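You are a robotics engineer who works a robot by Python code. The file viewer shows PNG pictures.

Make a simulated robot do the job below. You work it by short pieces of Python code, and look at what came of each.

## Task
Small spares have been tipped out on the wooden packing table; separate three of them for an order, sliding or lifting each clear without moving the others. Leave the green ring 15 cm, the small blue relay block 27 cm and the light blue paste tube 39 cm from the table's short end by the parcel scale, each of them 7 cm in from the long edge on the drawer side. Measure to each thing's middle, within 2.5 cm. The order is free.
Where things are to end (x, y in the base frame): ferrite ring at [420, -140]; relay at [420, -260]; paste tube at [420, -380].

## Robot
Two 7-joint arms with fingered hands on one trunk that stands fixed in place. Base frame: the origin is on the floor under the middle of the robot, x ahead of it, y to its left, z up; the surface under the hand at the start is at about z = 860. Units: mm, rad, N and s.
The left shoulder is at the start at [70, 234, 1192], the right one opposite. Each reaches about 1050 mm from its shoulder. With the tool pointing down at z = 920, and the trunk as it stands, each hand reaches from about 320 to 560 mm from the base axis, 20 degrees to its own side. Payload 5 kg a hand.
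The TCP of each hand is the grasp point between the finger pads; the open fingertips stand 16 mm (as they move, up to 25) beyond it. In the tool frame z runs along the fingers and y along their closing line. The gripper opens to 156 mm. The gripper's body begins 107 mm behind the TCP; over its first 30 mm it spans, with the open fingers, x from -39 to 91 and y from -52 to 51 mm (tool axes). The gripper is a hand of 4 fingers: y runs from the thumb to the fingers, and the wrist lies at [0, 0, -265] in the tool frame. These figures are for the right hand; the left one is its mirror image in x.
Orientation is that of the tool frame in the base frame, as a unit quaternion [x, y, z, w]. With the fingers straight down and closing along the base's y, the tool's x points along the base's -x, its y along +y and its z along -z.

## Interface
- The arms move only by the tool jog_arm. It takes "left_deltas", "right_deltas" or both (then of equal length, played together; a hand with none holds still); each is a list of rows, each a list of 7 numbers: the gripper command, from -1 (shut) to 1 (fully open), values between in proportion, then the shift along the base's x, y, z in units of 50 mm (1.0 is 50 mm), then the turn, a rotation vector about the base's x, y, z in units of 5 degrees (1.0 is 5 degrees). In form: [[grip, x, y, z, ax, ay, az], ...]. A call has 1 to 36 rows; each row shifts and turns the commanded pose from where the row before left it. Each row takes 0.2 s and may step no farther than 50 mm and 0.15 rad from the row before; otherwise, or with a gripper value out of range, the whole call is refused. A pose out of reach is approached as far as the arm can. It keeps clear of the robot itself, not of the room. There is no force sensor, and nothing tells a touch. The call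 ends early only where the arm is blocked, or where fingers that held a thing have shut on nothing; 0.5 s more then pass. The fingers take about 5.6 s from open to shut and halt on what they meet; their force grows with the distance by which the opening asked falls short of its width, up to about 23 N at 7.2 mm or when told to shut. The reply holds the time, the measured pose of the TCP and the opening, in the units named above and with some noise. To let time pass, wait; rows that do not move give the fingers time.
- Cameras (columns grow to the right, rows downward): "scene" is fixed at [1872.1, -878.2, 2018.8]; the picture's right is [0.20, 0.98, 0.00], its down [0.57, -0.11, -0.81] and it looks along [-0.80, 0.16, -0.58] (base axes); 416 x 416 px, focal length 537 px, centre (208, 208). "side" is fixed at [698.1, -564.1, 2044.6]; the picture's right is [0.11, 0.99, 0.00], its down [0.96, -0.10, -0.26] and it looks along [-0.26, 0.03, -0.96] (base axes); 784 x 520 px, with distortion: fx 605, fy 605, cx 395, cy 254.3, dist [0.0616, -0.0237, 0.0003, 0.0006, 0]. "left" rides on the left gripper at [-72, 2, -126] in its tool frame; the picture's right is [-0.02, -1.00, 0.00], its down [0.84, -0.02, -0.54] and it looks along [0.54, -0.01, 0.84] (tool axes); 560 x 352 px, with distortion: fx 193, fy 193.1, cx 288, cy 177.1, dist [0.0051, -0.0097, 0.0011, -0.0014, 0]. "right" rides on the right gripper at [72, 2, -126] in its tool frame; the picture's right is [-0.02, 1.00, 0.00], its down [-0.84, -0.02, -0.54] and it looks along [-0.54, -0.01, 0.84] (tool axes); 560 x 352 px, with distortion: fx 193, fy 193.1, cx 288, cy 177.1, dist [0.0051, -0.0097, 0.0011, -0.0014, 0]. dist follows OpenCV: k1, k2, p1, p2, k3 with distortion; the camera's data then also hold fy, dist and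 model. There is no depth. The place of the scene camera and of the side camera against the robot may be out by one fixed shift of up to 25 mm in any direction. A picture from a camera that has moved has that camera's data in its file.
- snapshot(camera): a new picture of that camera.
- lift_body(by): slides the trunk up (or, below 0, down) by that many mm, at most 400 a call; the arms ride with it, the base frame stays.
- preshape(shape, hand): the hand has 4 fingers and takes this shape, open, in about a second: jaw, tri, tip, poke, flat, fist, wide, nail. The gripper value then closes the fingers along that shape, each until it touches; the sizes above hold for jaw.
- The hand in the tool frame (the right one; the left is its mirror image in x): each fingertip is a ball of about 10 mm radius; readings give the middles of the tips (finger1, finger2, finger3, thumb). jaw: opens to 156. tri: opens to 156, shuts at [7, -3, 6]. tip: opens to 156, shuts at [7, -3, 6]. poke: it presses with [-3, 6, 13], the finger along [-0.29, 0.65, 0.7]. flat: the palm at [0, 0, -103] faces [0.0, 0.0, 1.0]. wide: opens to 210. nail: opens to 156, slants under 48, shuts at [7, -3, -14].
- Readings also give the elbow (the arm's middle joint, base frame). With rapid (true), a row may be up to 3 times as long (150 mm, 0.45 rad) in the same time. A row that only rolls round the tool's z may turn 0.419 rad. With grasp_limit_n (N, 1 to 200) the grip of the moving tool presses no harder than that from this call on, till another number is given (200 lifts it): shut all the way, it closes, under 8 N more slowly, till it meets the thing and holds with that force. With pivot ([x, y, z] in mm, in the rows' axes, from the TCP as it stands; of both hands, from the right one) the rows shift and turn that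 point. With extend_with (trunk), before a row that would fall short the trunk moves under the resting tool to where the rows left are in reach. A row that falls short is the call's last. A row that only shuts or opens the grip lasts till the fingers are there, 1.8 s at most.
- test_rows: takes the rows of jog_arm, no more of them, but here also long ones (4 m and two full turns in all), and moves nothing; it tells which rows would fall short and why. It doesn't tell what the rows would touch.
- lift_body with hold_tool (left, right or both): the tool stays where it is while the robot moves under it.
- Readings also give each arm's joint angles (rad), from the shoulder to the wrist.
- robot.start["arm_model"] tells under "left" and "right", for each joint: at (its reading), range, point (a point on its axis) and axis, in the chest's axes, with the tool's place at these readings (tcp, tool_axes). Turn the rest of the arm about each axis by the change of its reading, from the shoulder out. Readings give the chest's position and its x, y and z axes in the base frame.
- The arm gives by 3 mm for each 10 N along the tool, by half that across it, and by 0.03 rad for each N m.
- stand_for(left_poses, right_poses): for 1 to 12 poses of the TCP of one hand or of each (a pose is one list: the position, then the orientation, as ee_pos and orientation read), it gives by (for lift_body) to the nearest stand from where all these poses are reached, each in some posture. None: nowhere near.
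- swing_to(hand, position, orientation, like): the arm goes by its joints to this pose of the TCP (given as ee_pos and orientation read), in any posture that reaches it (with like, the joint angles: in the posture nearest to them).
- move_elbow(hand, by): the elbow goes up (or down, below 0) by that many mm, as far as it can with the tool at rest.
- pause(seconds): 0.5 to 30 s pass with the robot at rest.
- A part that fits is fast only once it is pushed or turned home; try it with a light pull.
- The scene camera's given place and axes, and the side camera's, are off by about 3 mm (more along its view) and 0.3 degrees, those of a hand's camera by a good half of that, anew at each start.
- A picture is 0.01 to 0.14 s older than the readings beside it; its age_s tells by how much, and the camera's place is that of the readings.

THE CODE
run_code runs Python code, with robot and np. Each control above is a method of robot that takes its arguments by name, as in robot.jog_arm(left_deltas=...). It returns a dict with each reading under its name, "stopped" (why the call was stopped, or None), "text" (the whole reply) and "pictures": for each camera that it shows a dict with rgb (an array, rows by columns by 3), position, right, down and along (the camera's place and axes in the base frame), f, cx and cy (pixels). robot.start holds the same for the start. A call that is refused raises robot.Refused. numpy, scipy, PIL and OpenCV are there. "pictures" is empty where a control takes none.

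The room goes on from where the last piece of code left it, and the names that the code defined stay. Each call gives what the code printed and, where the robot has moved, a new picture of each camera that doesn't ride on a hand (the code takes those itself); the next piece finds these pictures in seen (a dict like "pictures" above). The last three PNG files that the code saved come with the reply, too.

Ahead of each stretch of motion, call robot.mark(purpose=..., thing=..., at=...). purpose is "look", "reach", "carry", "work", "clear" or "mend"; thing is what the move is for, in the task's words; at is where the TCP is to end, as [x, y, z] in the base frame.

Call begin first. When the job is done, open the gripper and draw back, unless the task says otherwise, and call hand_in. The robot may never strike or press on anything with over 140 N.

Request:
begin()

```text
The code runs in /workdir/runs/start0.
time: 0.0
left_ee_pos: [608.7, -98.0, 1128.2]
left_orientation: [-0.001, 1.0, 0.001, 0.001]
left_gripper_width: 155.7
left_shape: jaw
left_fingertips: [[-22.2, 87.8, 6.1], [21.9, 87.6, 5.8], [21.9, -87.6, 6.3], [-21.9, -88.0, 5.6]]
left_joint angles: [1.71, 0.141, -1.272, 1.107, -1.587, 1.916, -0.588]
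left_elbow: [417.4, 251.5, 1251.2]
right_ee_pos: [401.0, -539.2, 1038.9]
right_orientation: [0.001, 1.0, 0.0, 0.0]
right_gripper_width: 156.0
right_shape: jaw
right_fingertips: [[21.8, 87.1, 6.3], [-21.8, 87.1, 6.1], [-22.2, -86.6, 5.7], [21.8, -86.7, 7.0]]
right_joint angles: [0.264, 2.557, -0.731, 1.948, -0.691, 1.107, 1.211]
right_elbow: [19.5, -446.3, 1471.3]
trunk travel left (down, up): [-578.0, 362.0]
chest position: [0.5, 0.2, 1192.1]
chest axes: [[1.0, 0.0, -0.0001], [0.0, 1.0, 0.0002], [0.0001, -0.0002, 1.0]]
at 0 s; pictures: scene, side
```

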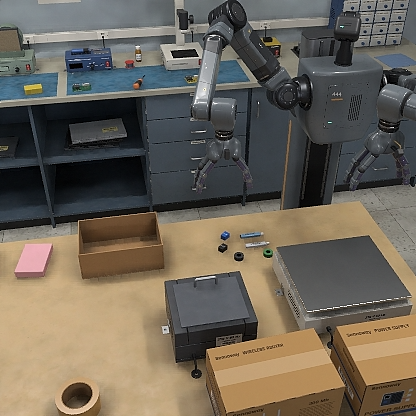

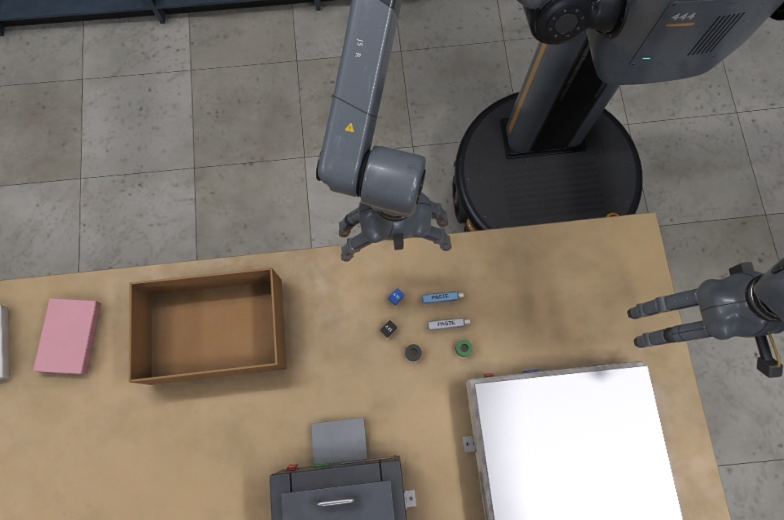

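```python
import cv2
from PIL import Image
print(robot.start.keys())
print(robot.start['arm_model'])
P={c:robot.snapshot(camera=c)['pictures'][c] for c in ['scene','side','left','right']}
for c in P:
    print(c,{k:v for k,v in P[c].items() if k!='rgb'})
def crop(p,box,s,name):
    im=Image.fromarray(p['rgb']).crop(box); im=im.resize((im.width*s,im.height*s),Image.BICUBIC); im.save(name)
crop(P['side'],(360,270,500,380),7,'a.png')
crop(P['right'],(0,0,560,352),2,'b.png')
crop(P['scene'],(200,215,300,275),9,'c.png')
```

```text
dict_keys(['stopped', 'text', 'time', 'left_ee_pos', 'left_orientation', 'left_gripper_width', 'left_shape', 'left_fingertips', 'left_joint angles', 'left_elbow', 'right_ee_pos', 'right_orientation', 'right_gripper_width', 'right_shape', 'right_fingertips', 'right_joint angles', 'right_elbow', 'trunk travel left (down, up)', 'chest position', 'chest axes', 'pictures', 'arm_model'])
{'left': {'at': [1.7113, 0.14085, -1.27235, 1.10584, -1.58685, 1.91672, -0.58748], 'range': [[-1.15192, 2.96706], [-0.40143, 2.56563], [-2.56563, 2.56563], [0.03491, 2.51327], [-2.86234, 2.86234], [-2.00713, 2.00713], [-3.00197, 3.00197]], 'point': [[69.8, 157.2, 0.1], [69.8, 233.8, 0.0], [173.2, 248.6, 14.7], [417.3, 252.1, 59.0], [515.3, 164.3, 104.4], [608.7, -98.3, 201.9], [608.7, -98.3, 146.9]], 'axis': [[0.0, -1.0, 0.0002], [-0.1401, 0.0002, 0.9901], [-0.9803, -0.1403, -0.1387], [0.1748, -0.2913, -0.9405], [-0.5215, 0.7829, -0.3394], [0.8323, 0.5544, 0.0], [-0.0002, 0.0003, 1.0]], 'slides': [False, False, False, False, False, False, False], 'tcp': [608.7, -98.4, -62.7], 'tool_axes': [[-1.0, -0.0001, -0.0002], [-0.0001, 1.0, -0.0003], [0.0002, -0.0003, -1.0]]}, 'right': {'at': [0.26372, 2.55726, -0.73164, 1.94814, -0.69185, 1.10724, 1.21126], 'range': [[-1.15192, 2.96706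], [-0.40143, 2.56563], [-2.56563, 2.56563], [0.03491, 2.51327], [-2.86234, 2.86234], [-2.00713, 2.00713], [-3.00197, 3.00197]], 'point': [[69.8, -156.7, 0.1], [69.8, -233.3, 0.1], [46.9, -291.5, 85.0], [20.1, -445.4, 277.8], [136.6, -511.6, 240.0], [401.1, -538.6, 111.6], [401.1, -538.6, 56.6]], 'axis': [[0.0, -1.0, 0.0002], [-0.9654, -0.0001, -0.2608], [-0.2175, -0.5515, 0.8053], [0.5379, 0.6207, 0.5704], [0.8373, -0.3149, -0.4469], [0.3518, 0.9361, -0.0004], [0.0002, -0.0005, -1.0]], 'slides': [False, False, False, False, False, False, False], 'tcp': [401.1, -538.7, -153.1], 'tool_axes': [[-1.0, 0.0, -0.0002], [0.0, 1.0, -0.0005], [0.0002, -0.0005, -1.0]]}}
scene {'position': array([1872.1, -878.2, 2018.8]), 'right': array([0.1967, 0.9805, 0.    ]), 'down': array([ 0.5718, -0.1147, -0.8123]), 'along': array([-0.7965,  0.1598, -0.5832]), 'f': 537.4, 'cx': 208.0, 'cy': 208.0, 'age_s': 0.092}
side {'position': array([ 698.1, -564.1, 2044.6]), 'right': array([0.1083, 0.9941, 0.    ]), 'down': array([ 0.959 , -0.1044, -0.2634]), 'along': array([-0.2619,  0.0285, -0.9647]), 'f': 605.0, 'cx': 395.0, 'cy': 254.3, 'fy': 605.0, 'dist': array([ 0.0616, -0.0237,  0.0003,  0.0006,  0.    ]), 'model': 'radial', 'age_s': 0.076}
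left {'position': array([ 682.2,  -95.7, 1255.2]), 'right': array([ 0.0249, -0.9997, -0.001 ]), 'down': array([-0.8385, -0.0214,  0.5446]), 'along': array([-0.5445, -0.0127, -0.8387]), 'f': 193.0, 'cx': 288.0, 'cy': 177.1, 'fy': 193.1, 'dist': array([ 0.0051, -0.0097,  0.0011, -0.0014,  0.    ]), 'model': 'radial', 'age_s': 0.023}
right {'position': array([ 328.4, -537.8, 1165.9]), 'right': array([ 2.410e-02,  9.997e-01, -1.000e-04]), 'down': array([ 0.8388, -0.0202,  0.5441]), 'along': array([ 0.5439, -0.0133, -0.839 ]), 'f': 193.0, 'cx': 288.0, 'cy': 177.1, 'fy': 193.1, 'dist': array([ 0.0051, -0.0097,  0.0011, -0.0014,  0.    ]), 'model': 'radial', 'age_s': 0.035}
at 0 s; pictures: a.png, b.png, c.png
```

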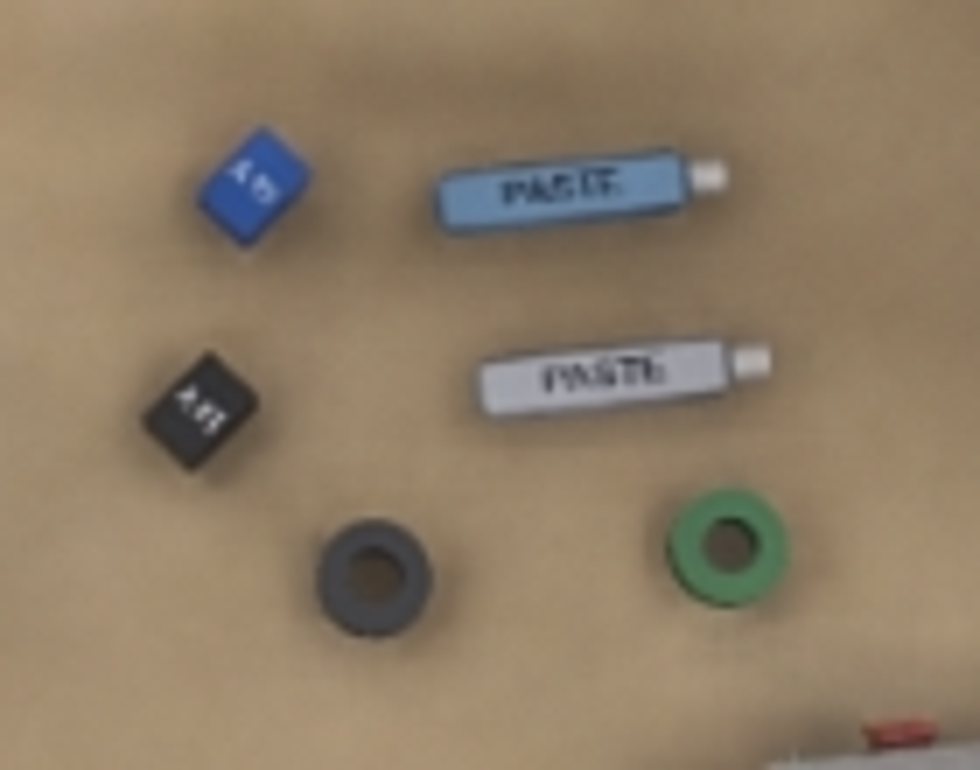

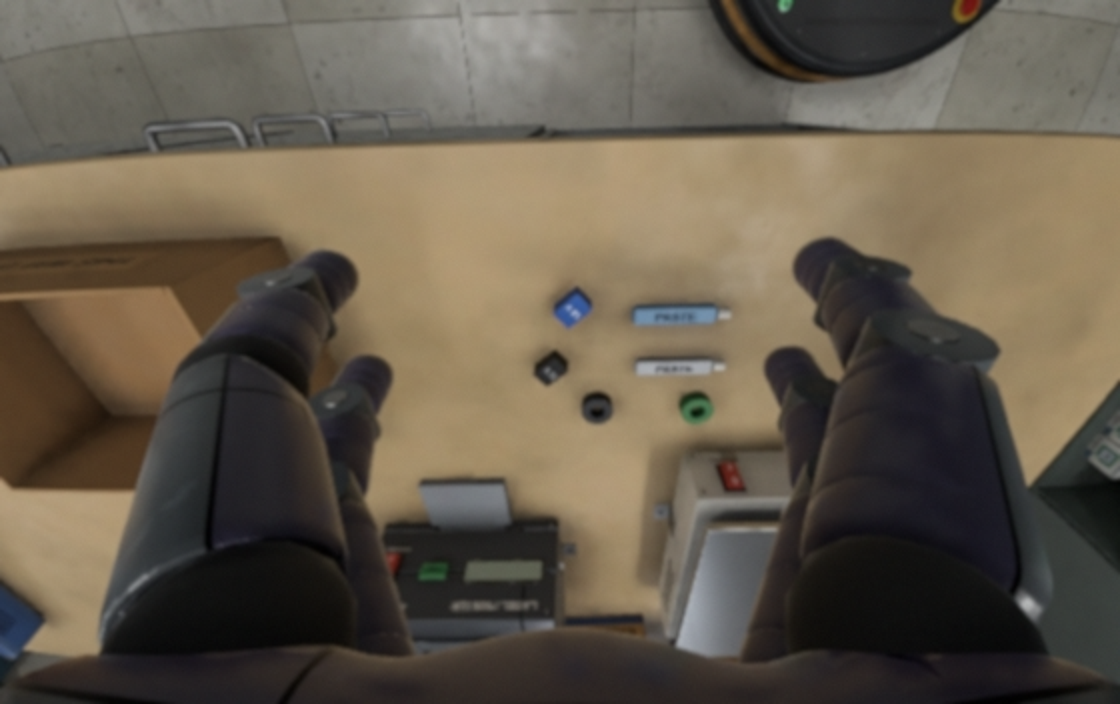

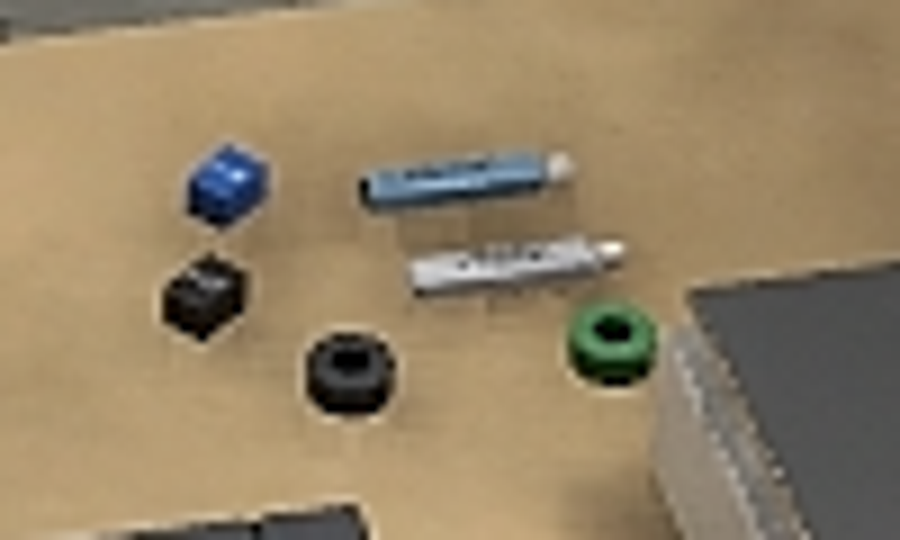

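```python
def ray(p,u,v):
    K=np.array([[p['f'],0,p['cx']],[0,p.get('fy',p['f']),p['cy']],[0,0,1]])
    d=p.get('dist',np.zeros(5))
    x,y=cv2.undistortPoints(np.array([[[u,v]]],float),K,np.array(d,float))[0,0]
    r=x*p['right']+y*p['down']+p['along']; return p['position'],r/np.linalg.norm(r)
def hit(p,u,v,z):
    o,r=ray(p,u,v); return o+r*(z-o[2])/r[2]
def proj(p,X):
    X=np.atleast_2d(X)-p['position']
    c=np.stack([X@p['right'],X@p['down'],X@p['along']],1)
    K=np.array([[p['f'],0,p['cx']],[0,p.get('fy',p['f']),p['cy']],[0,0,1]])
    return cv2.projectPoints(c,np.zeros(3),np.zeros(3),K,np.array(p.get('dist',np.zeros(5)),float))[0][:,0]
def tri(rs):
    A=np.zeros((3,3));b=np.zeros(3)
    for o,r in rs:
        M=np.eye(3)-np.outer(r,r);A+=M;b+=M@o
    X=np.linalg.solve(A,b);return X,[np.linalg.norm(np.cross(X-o,r)) for o,r in rs]
np.set_printoptions(precision=1,suppress=True)
def uv(x,y,box,s): return (box[0]+(x+.5)/s-.5, box[1]+(y+.5)/s-.5)
sb=(360,270)
S=dict(relay=(254,184),tubeL=(438,207),tubeR=(685,180),cap=(727,175),ring=(730,545),bring=(375,577),brelay=(201,410),gtL=(479,390),gtR=(728,364))
for k,v in S.items(): print(k,hit(P['side'],*uv(*v,sb,7),875))
for q in [(655,214),(730,519),(0,281),(340,246)]: print(q,hit(P['side'],*q,860))
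for q in [(100,76),(280,68.5),(500,66)]: print(q,hit(P['right'],*q,860))
crop(P['right'],(255,135,395,240),8,'a.png')
crop(P['left'],(0,0,560,352),2,'b.png')
crop(P['scene'],(130,170,416,416),4,'c.png')
```

```text
relay [ 465. -537.  875.]
tubeL [ 477.1 -486.5  875. ]
tubeR [ 476.9 -416.6  875. ]
cap [ 476.7 -404.7  875. ]
ring [ 579.  -418.3  875. ]
bring [ 577.2 -516.   875. ]
brelay [ 526.6 -558.5  875. ]
gtL [ 529.4 -481.4  875. ]
gtR [ 529.6 -411.9  875. ]
(655, 214) [349.1   8.4 860. ]
(730, 519) [924.5   8.7 860. ]
(0, 281) [  346.3 -1307.1   860. ]
(340, 246) [ 346.9 -638.6  860. ]
(100, 76) [ 349.3 -804.3  860. ]
(280, 68.5) [ 347.3 -549.3  860. ]
(500, 66) [ 348.5 -241.6  860. ]
at 0 s; pictures: a.png, b.png, c.png
```

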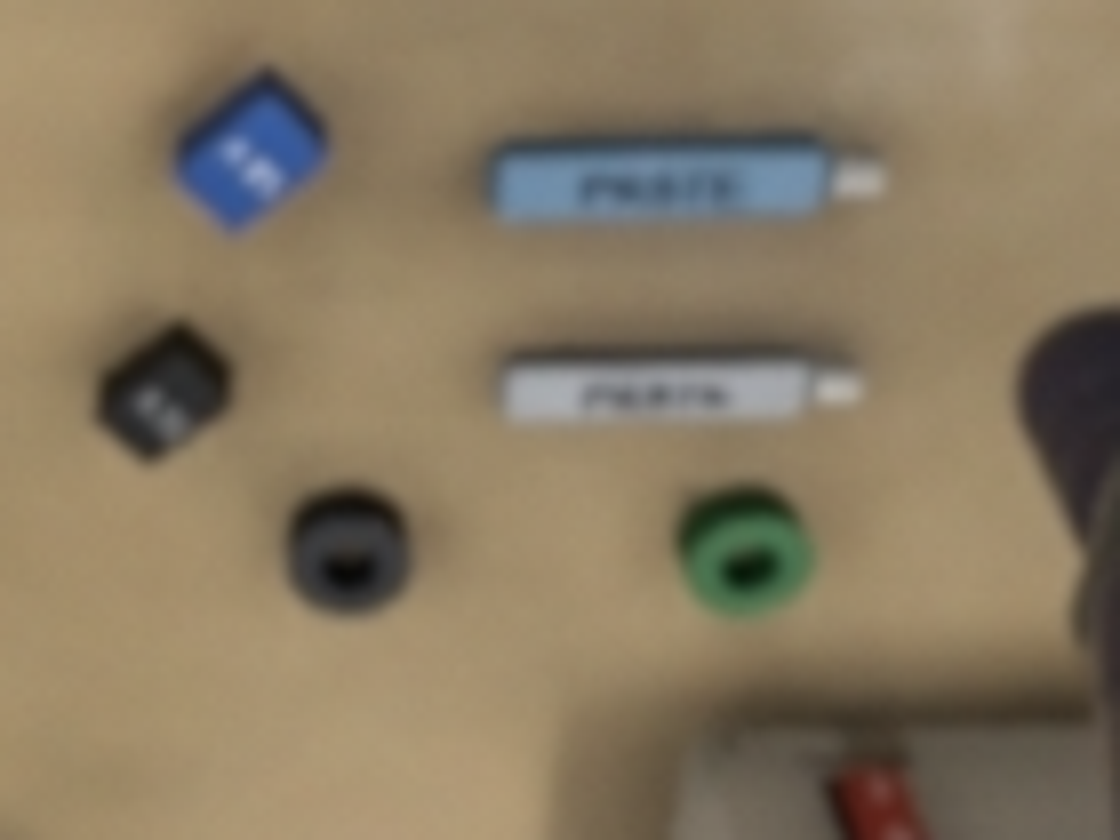

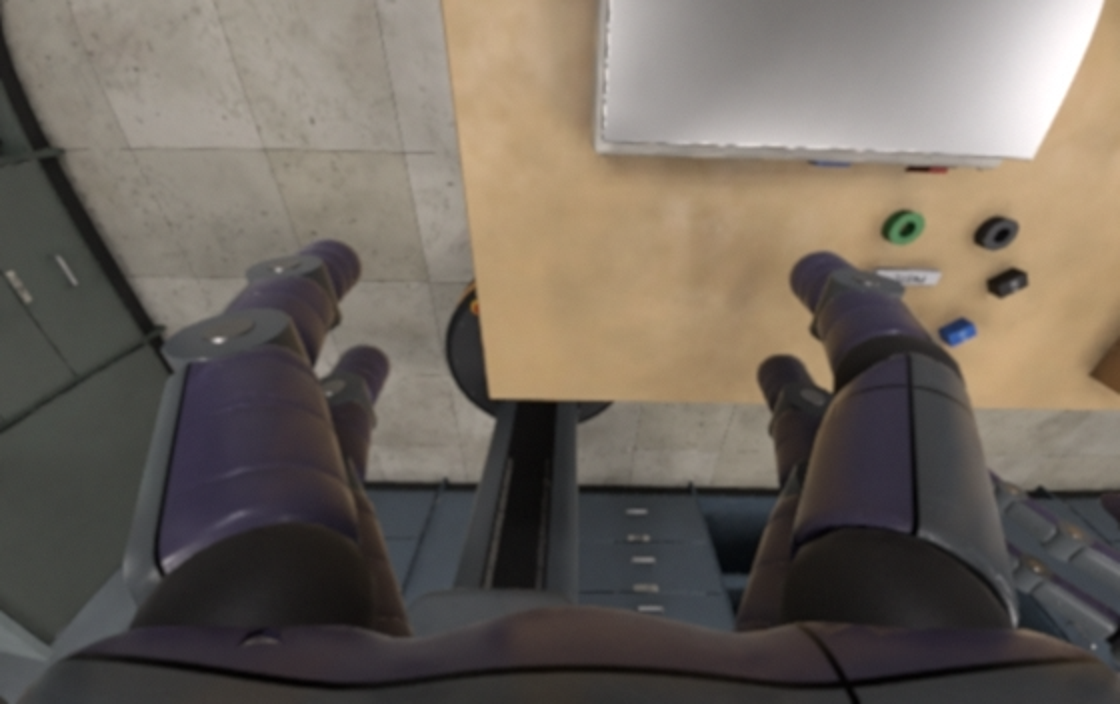

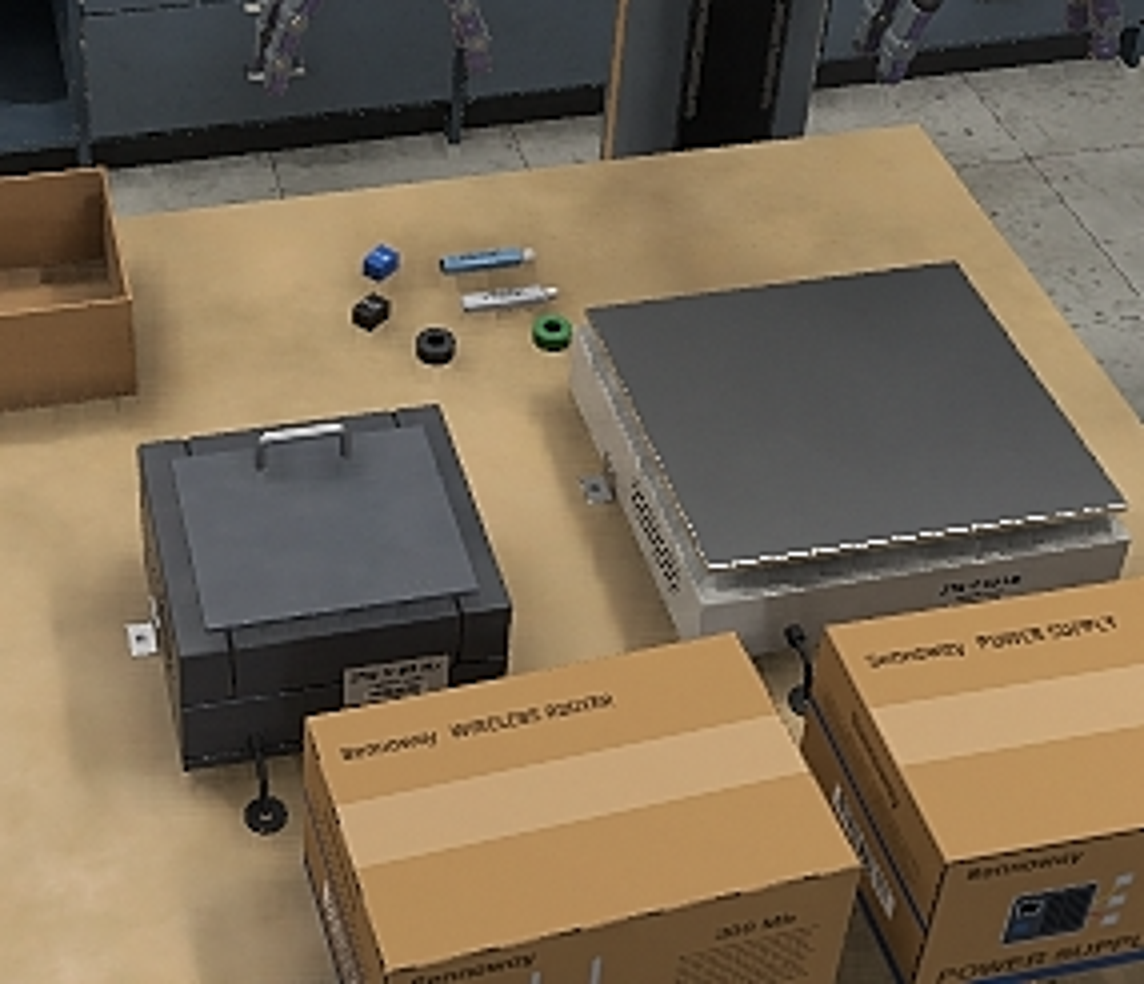

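```python
rb=(255,135)
R=dict(relay=(252,163),tubeL=(497,187),tubeR=(828,182),cap=(886,180),ring=(747,563),bring=(349,563),brelay=(163,410),gtL=(504,393),gtR=(812,390))
L=dict(ring=(907,227),bring=(1000,231),relay=(962,327),brelay=(1013,278))
C=dict(relay=(228,176),ring=(613,328),bring=(351,360),brelay=(207,283),cap=(572,165),tubeL=(368,186))
for k in R:
    rs=[ray(P['right'],*uv(*R[k],rb,8)),ray(P['side'],*uv(*S[k],sb,7))]
    print(k,'right@875',hit(P['right'],*uv(*R[k],rb,8),875),'R+S',tri(rs))
    if k in L: print('    R+L',tri([rs[0],ray(P['left'],*uv(*L[k],(0,0),2))]))
    if k in C: print('    S+C',tri([rs[1],ray(P['scene'],*uv(*C[k],(200,215),9))]),'R+C',tri([rs[0],ray(P['scene'],*uv(*C[k],(200,215),9))]))
print('relay corners side')
for q in [(262,125),(314,176),(246,247),(196,197)]: print(hit(P['side'],*uv(*q,sb,7),880))
for q in [(270,90),(329,152),(233,236),(176,172)]: print(hit(P['right'],*uv(*q,rb,8),880))
print('tube')
for q in [(438,180),(683,152),(688,205),(443,233)]: print(hit(P['side'],*uv(*q,sb,7),872))
for q in [(497,153),(828,149),(828,213),(497,220)]: print(hit(P['right'],*uv(*q,rb,8),872))
print('ring')
for q in [(670,545),(790,545),(730,487),(730,605)]: print(hit(P['side'],*uv(*q,sb,7),875))
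for q in [(682,563),(812,563)]: print(hit(P['right'],*uv(*q,rb,8),875))
print('scale corner',tri([ray(P['side'],474.5,384),ray(P['scene'],*uv(587,310,(130,170),4)),ray(P['right'],353,263)]))
print(tri([ray(P['side'],645,365),ray(P['scene'],*uv(955,262,(130,170),4))]))
print('base', hit(P['right'],341,226,860))
print('table corner',tri([ray(P['side'],655,213.5),ray(P['scene'],*uv(918,125,(130,170),4)),ray(P['left'],244.5,199.5)]))
```

```text
relay right@875 [ 472.8 -544.6  875. ] R+S (array([ 467.1, -540.8,  886.9]), [np.float64(3.4993187704696034), np.float64(3.4993187704694293)])
    R+L (array([ 478.7, -545.7,  865.5]), [np.float64(1.3726419366309717), np.float64(1.3726419366309457)])
    S+C (array([ 463.8, -536.7,  868.9]), [np.float64(0.22323838692992), np.float64(0.22323838692990153)]) R+C (array([ 472.7, -541.7,  876.4]), [np.float64(2.95537060756069), np.float64(2.955370607560744)])
tubeL right@875 [ 479.6 -493.   875. ] R+S (array([ 478. , -490. ,  877.6]), [np.float64(3.4080496068685044), np.float64(3.408049606868309)])
    S+C (array([ 475.4, -485. ,  864.9]), [np.float64(0.8142134095872925), np.float64(0.8142134095870832)]) R+C (array([ 482.6, -489.3,  870.4]), [np.float64(3.053104796032433), np.float64(3.0531047960326085)])
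tubeR right@875 [ 480.  -423.3  875. ] R+S (array([ 478.5, -420.2,  876.2]), [np.float64(3.640634252703303), np.float64(3.6406342527032485)])
cap right@875 [ 479.9 -411.2  875. ] R+S (array([ 478.4, -408.1,  876. ]), [np.float64(3.524537415222859), np.float64(3.524537415222853)])
    S+C (array([ 474.2, -402.8,  861.4]), [np.float64(0.06583610925635906), np.float64(0.06583610925656949)]) R+C (array([ 483.4, -407. ,  868.6]), [np.float64(1.252730867031511), np.float64(1.252730867031657)])
ring right@875 [ 585.5 -425.2  875. ] R+S (array([ 580.6, -422.9,  879.9]), [np.float64(4.129056257197942), np.float64(4.12905625719791)])
    R+L (array([ 590.3, -423.2,  869.7]), [np.float64(0.10675188852073247), np.float64(0.10675188852074925)])
    S+C (array([ 578.3, -417.5,  868.2]), [np.float64(0.08544175543734513), np.float64(0.08544175543738014)]) R+C (array([ 586.5, -422.6,  874.7]), [np.float64(2.2721211731742326), np.float64(2.2721211731742104)])
bring right@875 [ 583.1 -523.8  875. ] R+S (array([ 577.9, -520.2,  881.1]), [np.float64(3.9196556203237773), np.float64(3.9196556203237383)])
    R+L (array([ 589.7, -523.3,  867.2]), [np.float64(0.24323504561469317), np.float64(0.24323504561442935)])
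    S+C (array([ 576.4, -515.9,  867.9]), [np.float64(0.20887074594507915), np.float64(0.20887074594505203)]) R+C (array([ 584.2, -521.1,  874.7]), [np.float64(2.749955729523431), np.float64(2.7499557295232933)])
brelay right@875 [ 535.6 -567.   875. ] R+S (array([ 527.8, -562.2,  886.5]), [np.float64(3.667113848439004), np.float64(3.66711384843916)])
    R+L (array([ 541.1, -567.9,  867.4]), [np.float64(0.13717461562496056), np.float64(0.13717461562507285)])
    S+C (array([ 525.9, -558.5,  870. ]), [np.float64(0.02430070266249768), np.float64(0.02430070266224329)]) R+C (array([ 534.4, -563.8,  877.7]), [np.float64(3.0834444542188932), np.float64(3.0834444542187627)])
gtL right@875 [ 532.7 -488.4  875. ] R+S (array([ 530.3, -485.3,  878.1]), [np.float64(3.6883976025058063), np.float64(3.6883976025056824)])
gtR right@875 [ 533.5 -417.8  875. ] R+S (array([ 531.1, -415.4,  877.5]), [np.float64(3.387444396050898), np.float64(3.387444396050896)])
relay corners side
[ 449.5 -533.1  880. ]
[ 465.5 -520.2  880. ]
[ 483.5 -541.3  880. ]
[ 467.9 -553.7  880. ]
[ 454.2 -540.4  880. ]
[ 468.2 -528.6  880. ]
[ 487.3 -549.   880. ]
[ 472.  -560.2  880. ]
tube
[ 468.8 -485.3  872. ]
[ 468.3 -415.7  872. ]
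[ 483.5 -416.4  872. ]
[ 484.  -485.8  872. ]
[ 473.1 -493.   872. ]
[ 473.8 -423.5  872. ]
[ 489.1 -420.9  872. ]
[ 489.2 -492.1  872. ]
ring
[ 577.3 -434.6  875. ]
[ 580.7 -402.   875. ]
[ 563.3 -416.1  875. ]
[ 595.1 -420.6  875. ]
[ 585.1 -441.3  875. ]
[ 585.9 -409.1  875. ]
scale corner (array([ 656.2, -420.9,  951.9]), [np.float64(4.896282057684783), np.float64(3.182389973607014), np.float64(5.175515604970763)])
(array([ 650.2, -110.2,  942.7]), [np.float64(1.6455078182534568), np.float64(1.645507818253291)])
base [ 661.1 -426.   860. ]
table corner (array([345.3,  13.1, 851.5]), [np.float64(0.3531209528159514), np.float64(0.1463923241062378), np.float64(0.3987464032047227)])
at 0 s; pictures: none, as the robot has not moved
```

```python
from scipy.spatial.transform import Rotation as Rot
R0=Rot.from_quat([0,1,0,0])
def quat(yaw): return list((Rot.from_euler('z',yaw,degrees=True)*R0).as_quat())
poses=[[470,-543,860]+quat(-50),[420,-260,860]+quat(-90),[481,-455,860]+quat(-90),[420,-380,860]+quat(-90),[585,-424,860]+quat(0),[420,-140,860]+quat(0)]
print(robot.stand_for(right_poses=poses)['text'])
robot.mark(purpose='reach',thing='small blue relay block',at=[470,-543,865])
r=robot.preshape(shape='nail',hand='right');print(r['text'])
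p=robot.snapshot(camera='right')['pictures']['right'];crop(p,(0,0,560,352),2,'b.png')
```

```text
by: 0.0
time: 0.9
left_ee_pos: [608.7, -98.0, 1128.2]
left_orientation: [-0.001, 1.0, 0.001, 0.001]
left_gripper_width: 155.7
left_shape: jaw
left_fingertips: [[-22.2, 87.8, 6.1], [21.9, 87.6, 5.8], [21.9, -87.6, 6.3], [-21.9, -88.0, 5.6]]
left_joint angles: [1.71, 0.141, -1.272, 1.107, -1.587, 1.916, -0.588]
left_elbow: [417.4, 251.5, 1251.2]
right_ee_pos: [401.0, -539.2, 1038.8]
right_orientation: [0.001, 1.0, 0.0, 0.0]
right_gripper_width: 156.0
right_shape: nail
right_fingertips: [[21.8, 87.1, 6.3], [-21.8, 87.1, 6.1], [-22.2, -86.6, 5.7], [21.8, -86.7, 7.0]]
right_joint angles: [0.264, 2.557, -0.731, 1.948, -0.691, 1.107, 1.211]
right_elbow: [19.5, -446.3, 1471.3]
trunk travel left (down, up): [-578.0, 362.0]
chest position: [0.5, 0.2, 1192.1]
chest axes: [[1.0, 0.0, -0.0002], [0.0, 1.0, 0.0002], [0.0002, -0.0002, 1.0]]
at 1 s; pictures: scene, side, b.png
```

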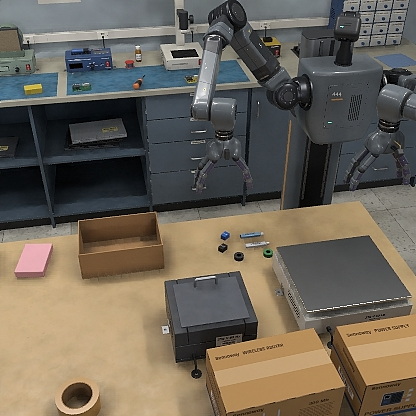

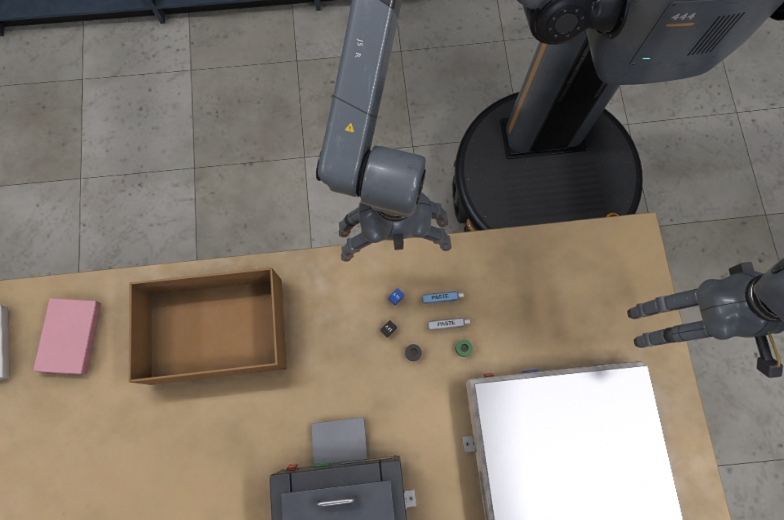

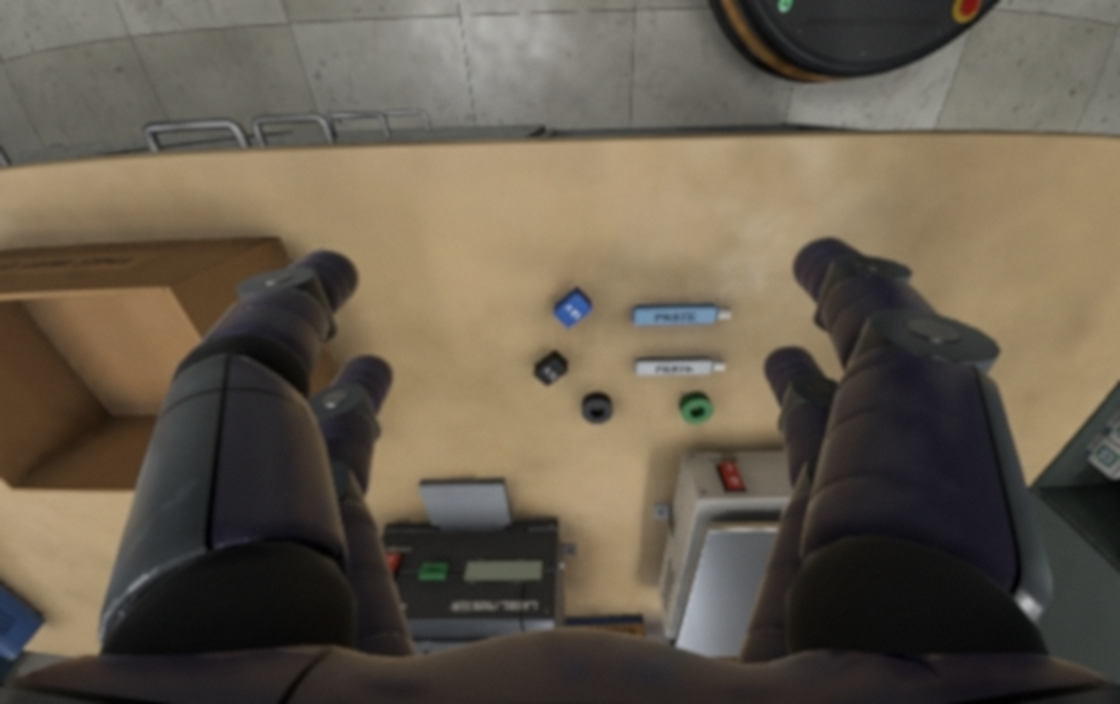

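```python
cur=dict(pos=np.array(r['right_ee_pos'],float),yaw=0.0)
def g(w): return float(np.clip(2*w/156-1,-1,1))
def show(r):
    print('t',r['time'],'stopped',r['stopped'],'pos',r['right_ee_pos'],'q',r['right_orientation'],'w',r['right_gripper_width'])
    print(' tips tool',r['right_fingertips'])
    Rm=Rot.from_quat(r['right_orientation']);print(' tips base',(Rm.apply(np.array(r['right_fingertips']))+np.array(r['right_ee_pos'])).round(1).tolist())
    print(' joints',r['right_joint angles'],'elbow',r['right_elbow'],'chest',r['chest position'])
def ease(n):
    t=np.linspace(0,1,n+1); return 0.35*t+0.65*(3*t**2-2*t**3)
def mkrows(pts,yaws,grip):
    rows=[]
    gs=np.broadcast_to(grip,(len(pts)-1,))
    for i in range(1,len(pts)):
        d=(pts[i]-pts[i-1])/50
        rows.append([float(gs[i-1]),*map(float,d),0.,0.,float((yaws[i]-yaws[i-1])/5)])
    return rows
def line(pos,yaw,n):
    s=ease(n);pos=np.array(pos,float)
    return cur['pos']+s[:,None]*(pos-cur['pos']),cur['yaw']+s*(yaw-cur['yaw'])
def run(pts,yaws,grip,**kw):
    global r
    r=robot.jog_arm(right_deltas=mkrows(pts,yaws,grip),**kw)
    cur['pos']=np.array(pts[-1],float);cur['yaw']=float(yaws[-1]);show(r);return r
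def snap(name='b.png',box=(0,0,560,352),s=2):
    p=robot.snapshot(camera='right')['pictures']['right'];crop(p,box,s,name);return p
pts,yw=line([478,-553,935],-50,20)
print(robot.test_rows(right_deltas=mkrows(pts,yw,g(34)))['text'])
run(pts,yw,g(34))
p1=snap()
```

```text
every row is in reach
right fingertips at the last pose, as now bent (base frame): [[531.0, -480.0, 929.0], [559.0, -513.0, 929.0], [426.0, -625.0, 929.0], [397.0, -592.0, 929.0]]
t 5.3 stopped None pos [478.2, -552.5, 936.2] q [0.423, 0.906, 0.001, -0.001] w 33.9
 tips tool [[23.0, 26.7, -13.1], [-21.9, 26.9, -13.9], [-21.8, -27.4, -13.5], [22.2, -26.5, -12.3]]
 tips base [[483.9, -517.8, 949.4], [512.9, -552.1, 950.1], [471.2, -586.8, 949.6], [443.6, -552.5, 948.5]]
 joints [-0.065, 2.302, -0.538, 1.747, -0.805, 0.997, 2.196] elbow [111.2, -507.1, 1411.1] chest [0.5, 0.1, 1192.2]
at 5 s; pictures: scene, side, b.png
```

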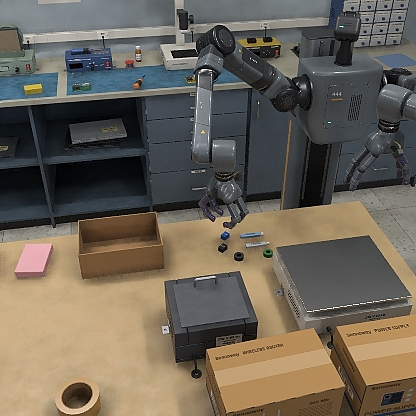

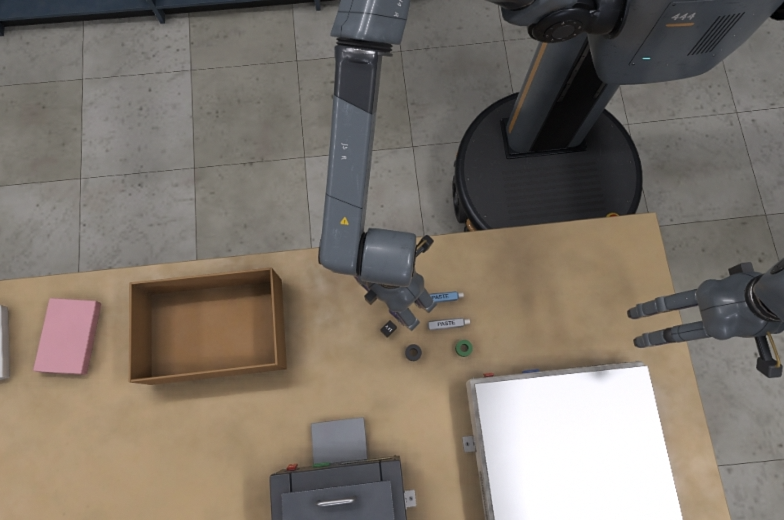

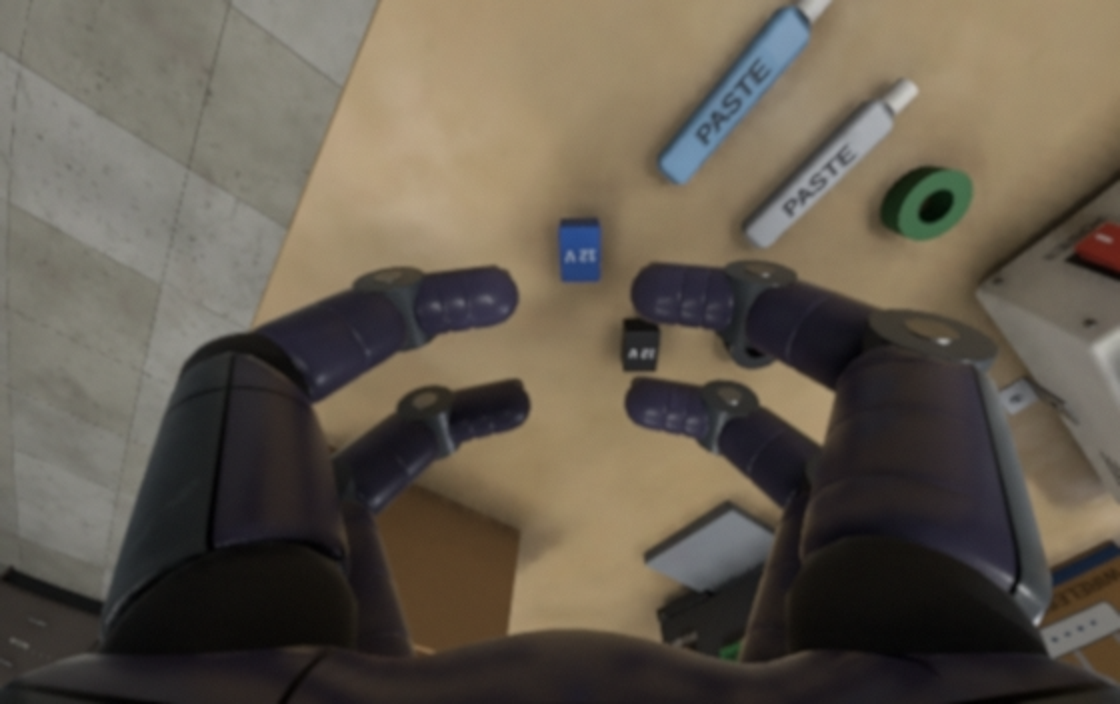

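```python
crop(p1,(265,80,405,200),8,'a.png')
crop(p1,(320,0,500,135),7,'b.png')
crop(seen['scene'],(185,165,285,270),9,'c.png')
print({k:v for k,v in p1.items() if k!='rgb'})
Rm=Rot.from_quat(r['right_orientation']);T=Rm.apply(np.array(r['right_fingertips']))+np.array(r['right_ee_pos'])
print((proj(p1,T)+.5)*2-.5)
```

```text
{'position': array([ 433.6, -496.6, 1061.8]), 'right': array([0.8, 0.6, 0. ]), 'down': array([ 0.5, -0.7,  0.5]), 'along': array([ 0.3, -0.4, -0.8]), 'f': 193.0, 'cx': 288.0, 'cy': 177.1, 'fy': 193.1, 'dist': array([ 0., -0.,  0., -0.,  0.]), 'model': 'radial', 'age_s': 0.025}
[[660.  288.5]
 [649.7 401.4]
 [504.8 403.2]
 [490.9 293.5]]
at 5 s; pictures: a.png, b.png, c.png
```

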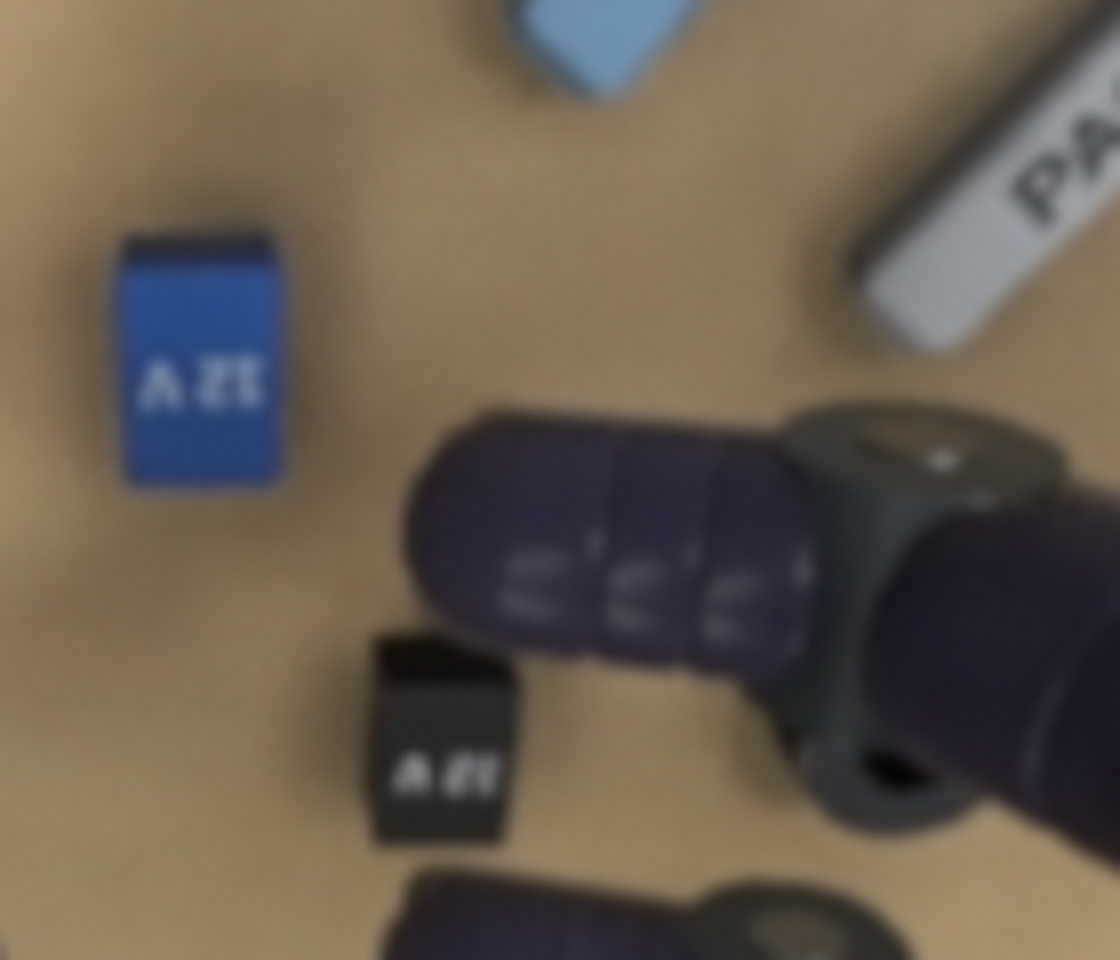

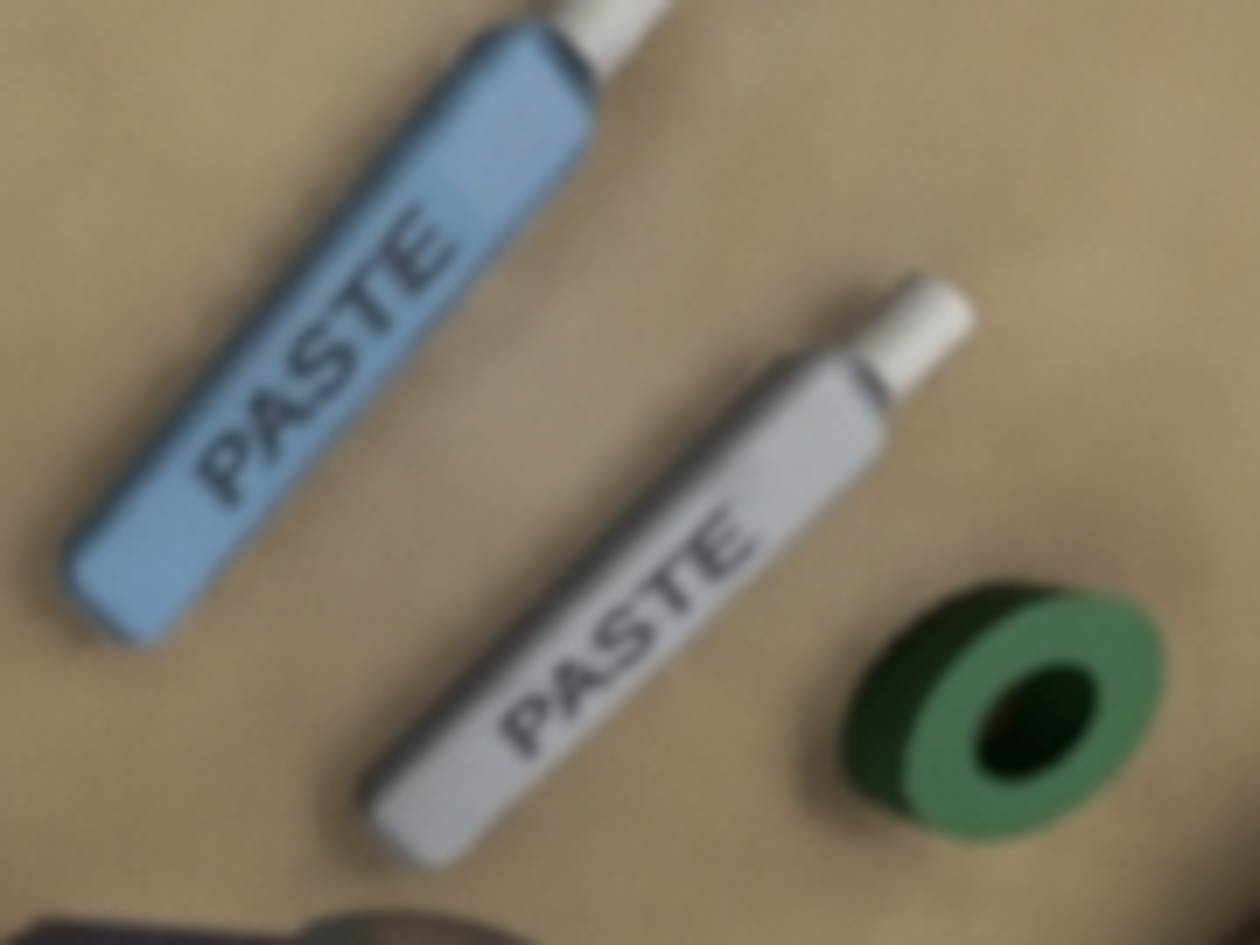

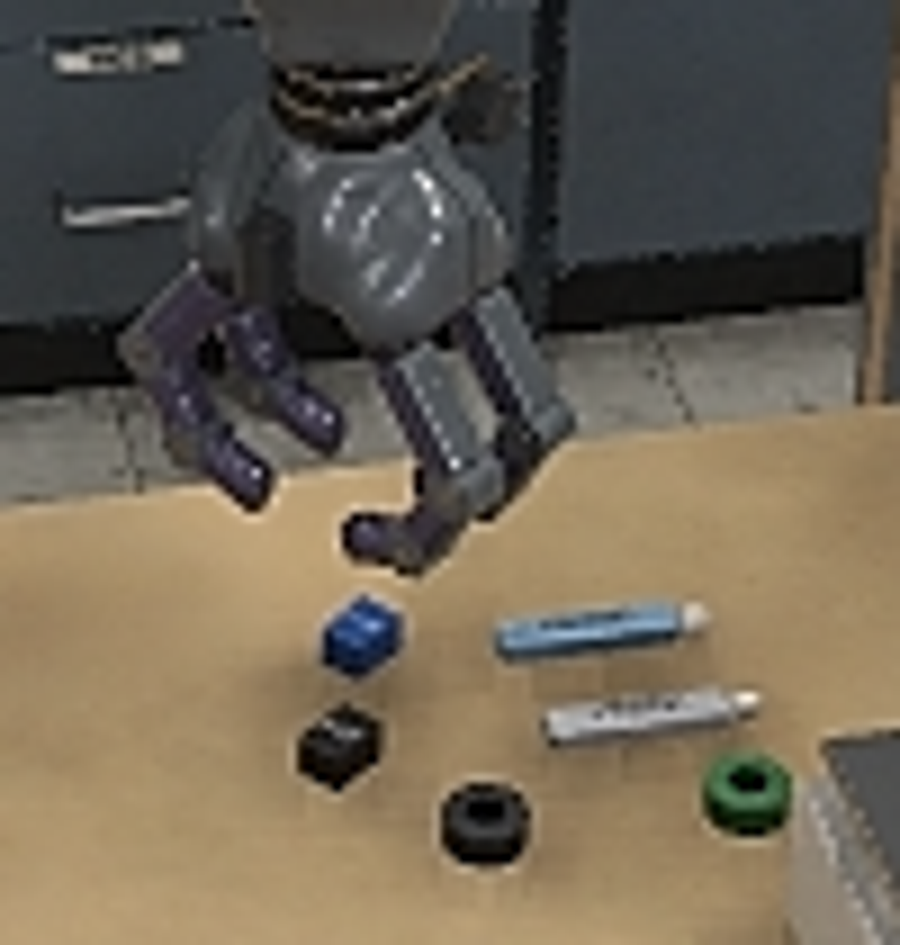

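```python
ab=(265,80);bb=(320,0)
N=dict(relay=uv(201,382,ab,8),brelay=uv(442,765,ab,8),ring=uv(1037,720,bb,7),tubeL=uv(108,610,bb,7),tubeR=uv(567,68,bb,7),gtL=uv(403,845,bb,7),gtR=uv(866,392,bb,7))
for k in N:
    X,e=tri([ray(P['right'],*uv(*R[k],rb,8)),ray(p1,*N[k])]);print(k,X,np.round(e,1))
print('relay top corners')
for z in (876,880):
    print([hit(p1,*uv(*q,ab,8),z) for q in [(117,268),(283,266),(281,487),(126,489)]])
print('relay bottom',[hit(p1,*uv(*q,ab,8),860) for q in [(122,237),(274,234)]])
for z in (872,875):
    print('ring top',[hit(p1,*uv(*q,bb,7),z) for q in [(1037,720),(1166,665),(1100,592),(903,770),(980,843),(970,650),(1110,785)]])
print('ring bottom',[hit(p1,*uv(*q,bb,7),860) for q in [(843,740),(905,630),(1000,583)]])
for z in (870,872):
    print('tube top',[hit(p1,*uv(*q,bb,7),z) for q in [(68,575),(150,652),(598,125),(520,12)]])
    print('gtube top',[hit(p1,*uv(*q,bb,7),z) for q in [(370,815),(440,875),(890,435),(835,350)]])
print('gtube bottom',[hit(p1,*uv(*q,bb,7),860) for q in [(358,790),(785,360)]])
# finger joints in the tool frame (side plane x~35)
def intool(p,u,v,x):
    o,d=ray(p,u,v);o=Rm.inv().apply(o-np.array(r['right_ee_pos']));d=Rm.inv().apply(d);return o+d*(x-o[0])/d[0]
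print(intool(p1,380,135,34),intool(p1,366,198,-10),intool(p1,465,165,36))
# rectified views
def ortho(p,z,x0=400,x1=680,y0=-620,y1=-360,s=3):
    xs=np.arange(x0,x1,1/s);ys=np.arange(y0,y1,1/s)
    X,Y=np.meshgrid(xs,ys,indexing='ij');U=proj(p,np.stack([X.ravel(),Y.ravel(),np.full(X.size,z)],1)).reshape(*X.shape,2).astype(np.float32)
    im=cv2.remap(p['rgb'],U[...,0],U[...,1],cv2.INTER_CUBIC);ov=im.copy()
    for x in range(int(np.ceil(x0/20))*20,x1,20): cv2.line(ov,(0,(x-x0)*s),(im.shape[1],(x-x0)*s),(255,255,255),1)
    for y in range(int(np.ceil(y0/20))*20,y1,20): cv2.line(ov,((y-y0)*s,0),((y-y0)*s,im.shape[0]),(255,255,255),1)
    im=cv2.addWeighted(im,.7,ov,.3,0)
    for x in range(int(np.ceil(x0/20))*20,x1,20): cv2.putText(im,str(x),(0,(x-x0)*s),0,.4,(255,255,0))
    for y in range(int(np.ceil(y0/20))*20,y1,20): cv2.putText(im,str(y),((y-y0)*s,12),0,.4,(255,255,0))
    return im
Image.fromarray(ortho(p1,872,s=4)).save('a.png')
```

```text
relay [ 474.2 -544.7  872.1] [0. 0.]
brelay [ 537.5 -567.2  872. ] [0.2 0.2]
ring [ 592.2 -421.   868.5] [1.6 1.6]
tubeL [ 485.3 -490.6  863.4] [0.8 0.8]
tubeR [ 483.2 -420.6  869.2] [0.4 0.4]
gtL [ 547.2 -484.6  854. ] [0.4 0.4]
gtR [ 537.6 -415.3  869.4] [0.2 0.2]
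relay top corners
[array([ 457. , -539.2,  876. ]), array([ 472.2, -526.8,  876. ]), array([ 489.9, -548. ,  876. ]), array([ 474.6, -560.5,  876. ])]
[array([ 456.5, -538.3,  880. ]), array([ 471.4, -526.1,  880. ]), array([ 488.7, -546.8,  880. ]), array([ 473.8, -559.1,  880. ])]
relay bottom [array([ 457.2, -539.4,  860. ]), array([ 472. , -527.1,  860. ])]
ring top [array([ 590.2, -420.8,  872. ]), array([ 596.8, -406.2,  872. ]), array([ 580.8, -407.9,  872. ]), array([ 582.3, -435.7,  872. ]), array([ 600.6, -433.8,  872. ]), array([ 574.4, -422.3,  872. ]), array([ 606.9, -418.2,  872. ])]
ring top [array([ 587.8, -422. ,  875. ]), array([ 594.2, -407.7,  875. ]), array([ 578.5, -409.4,  875. ]), array([ 580. , -436.7,  875. ]), array([ 598. , -434.8,  875. ]), array([ 572.2, -423.5,  875. ]), array([ 604.2, -419.5,  875. ])]
ring bottom [array([ 580.9, -435.3,  860. ]), array([ 573.7, -422.2,  860. ]), array([ 578.2, -410.8,  860. ])]
tube top [array([ 476.3, -490.5,  870. ]), array([ 491.3, -490.2,  870. ]), array([ 489.9, -421.2,  870. ]), array([ 475.1, -420.9,  870. ])]
gtube top [array([ 531.1, -485.5,  870. ]), array([ 545.9, -484.6,  870. ]), array([ 543.9, -415.8,  870. ]), array([ 530.3, -415.5,  870. ])]
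tube top [array([ 475.8, -490.5,  872. ]), array([ 490.6, -490.3,  872. ]), array([ 489.3, -422. ,  872. ]), array([ 474.7, -421.7,  872. ])]
gtube top [array([ 530.1, -485.6,  872. ]), array([ 544.7, -484.8,  872. ]), array([ 542.7, -416.6,  872. ]), array([ 529.3, -416.3,  872. ])]
gtube bottom [array([ 531.9, -483.8,  860. ]), array([ 531.4, -415.9,  860. ])]
[ 34.   49.5 -27.9] [-10.   51.2 -26.3] [ 36.   65.5 -64.2]
at 5 s; pictures: a.png
```

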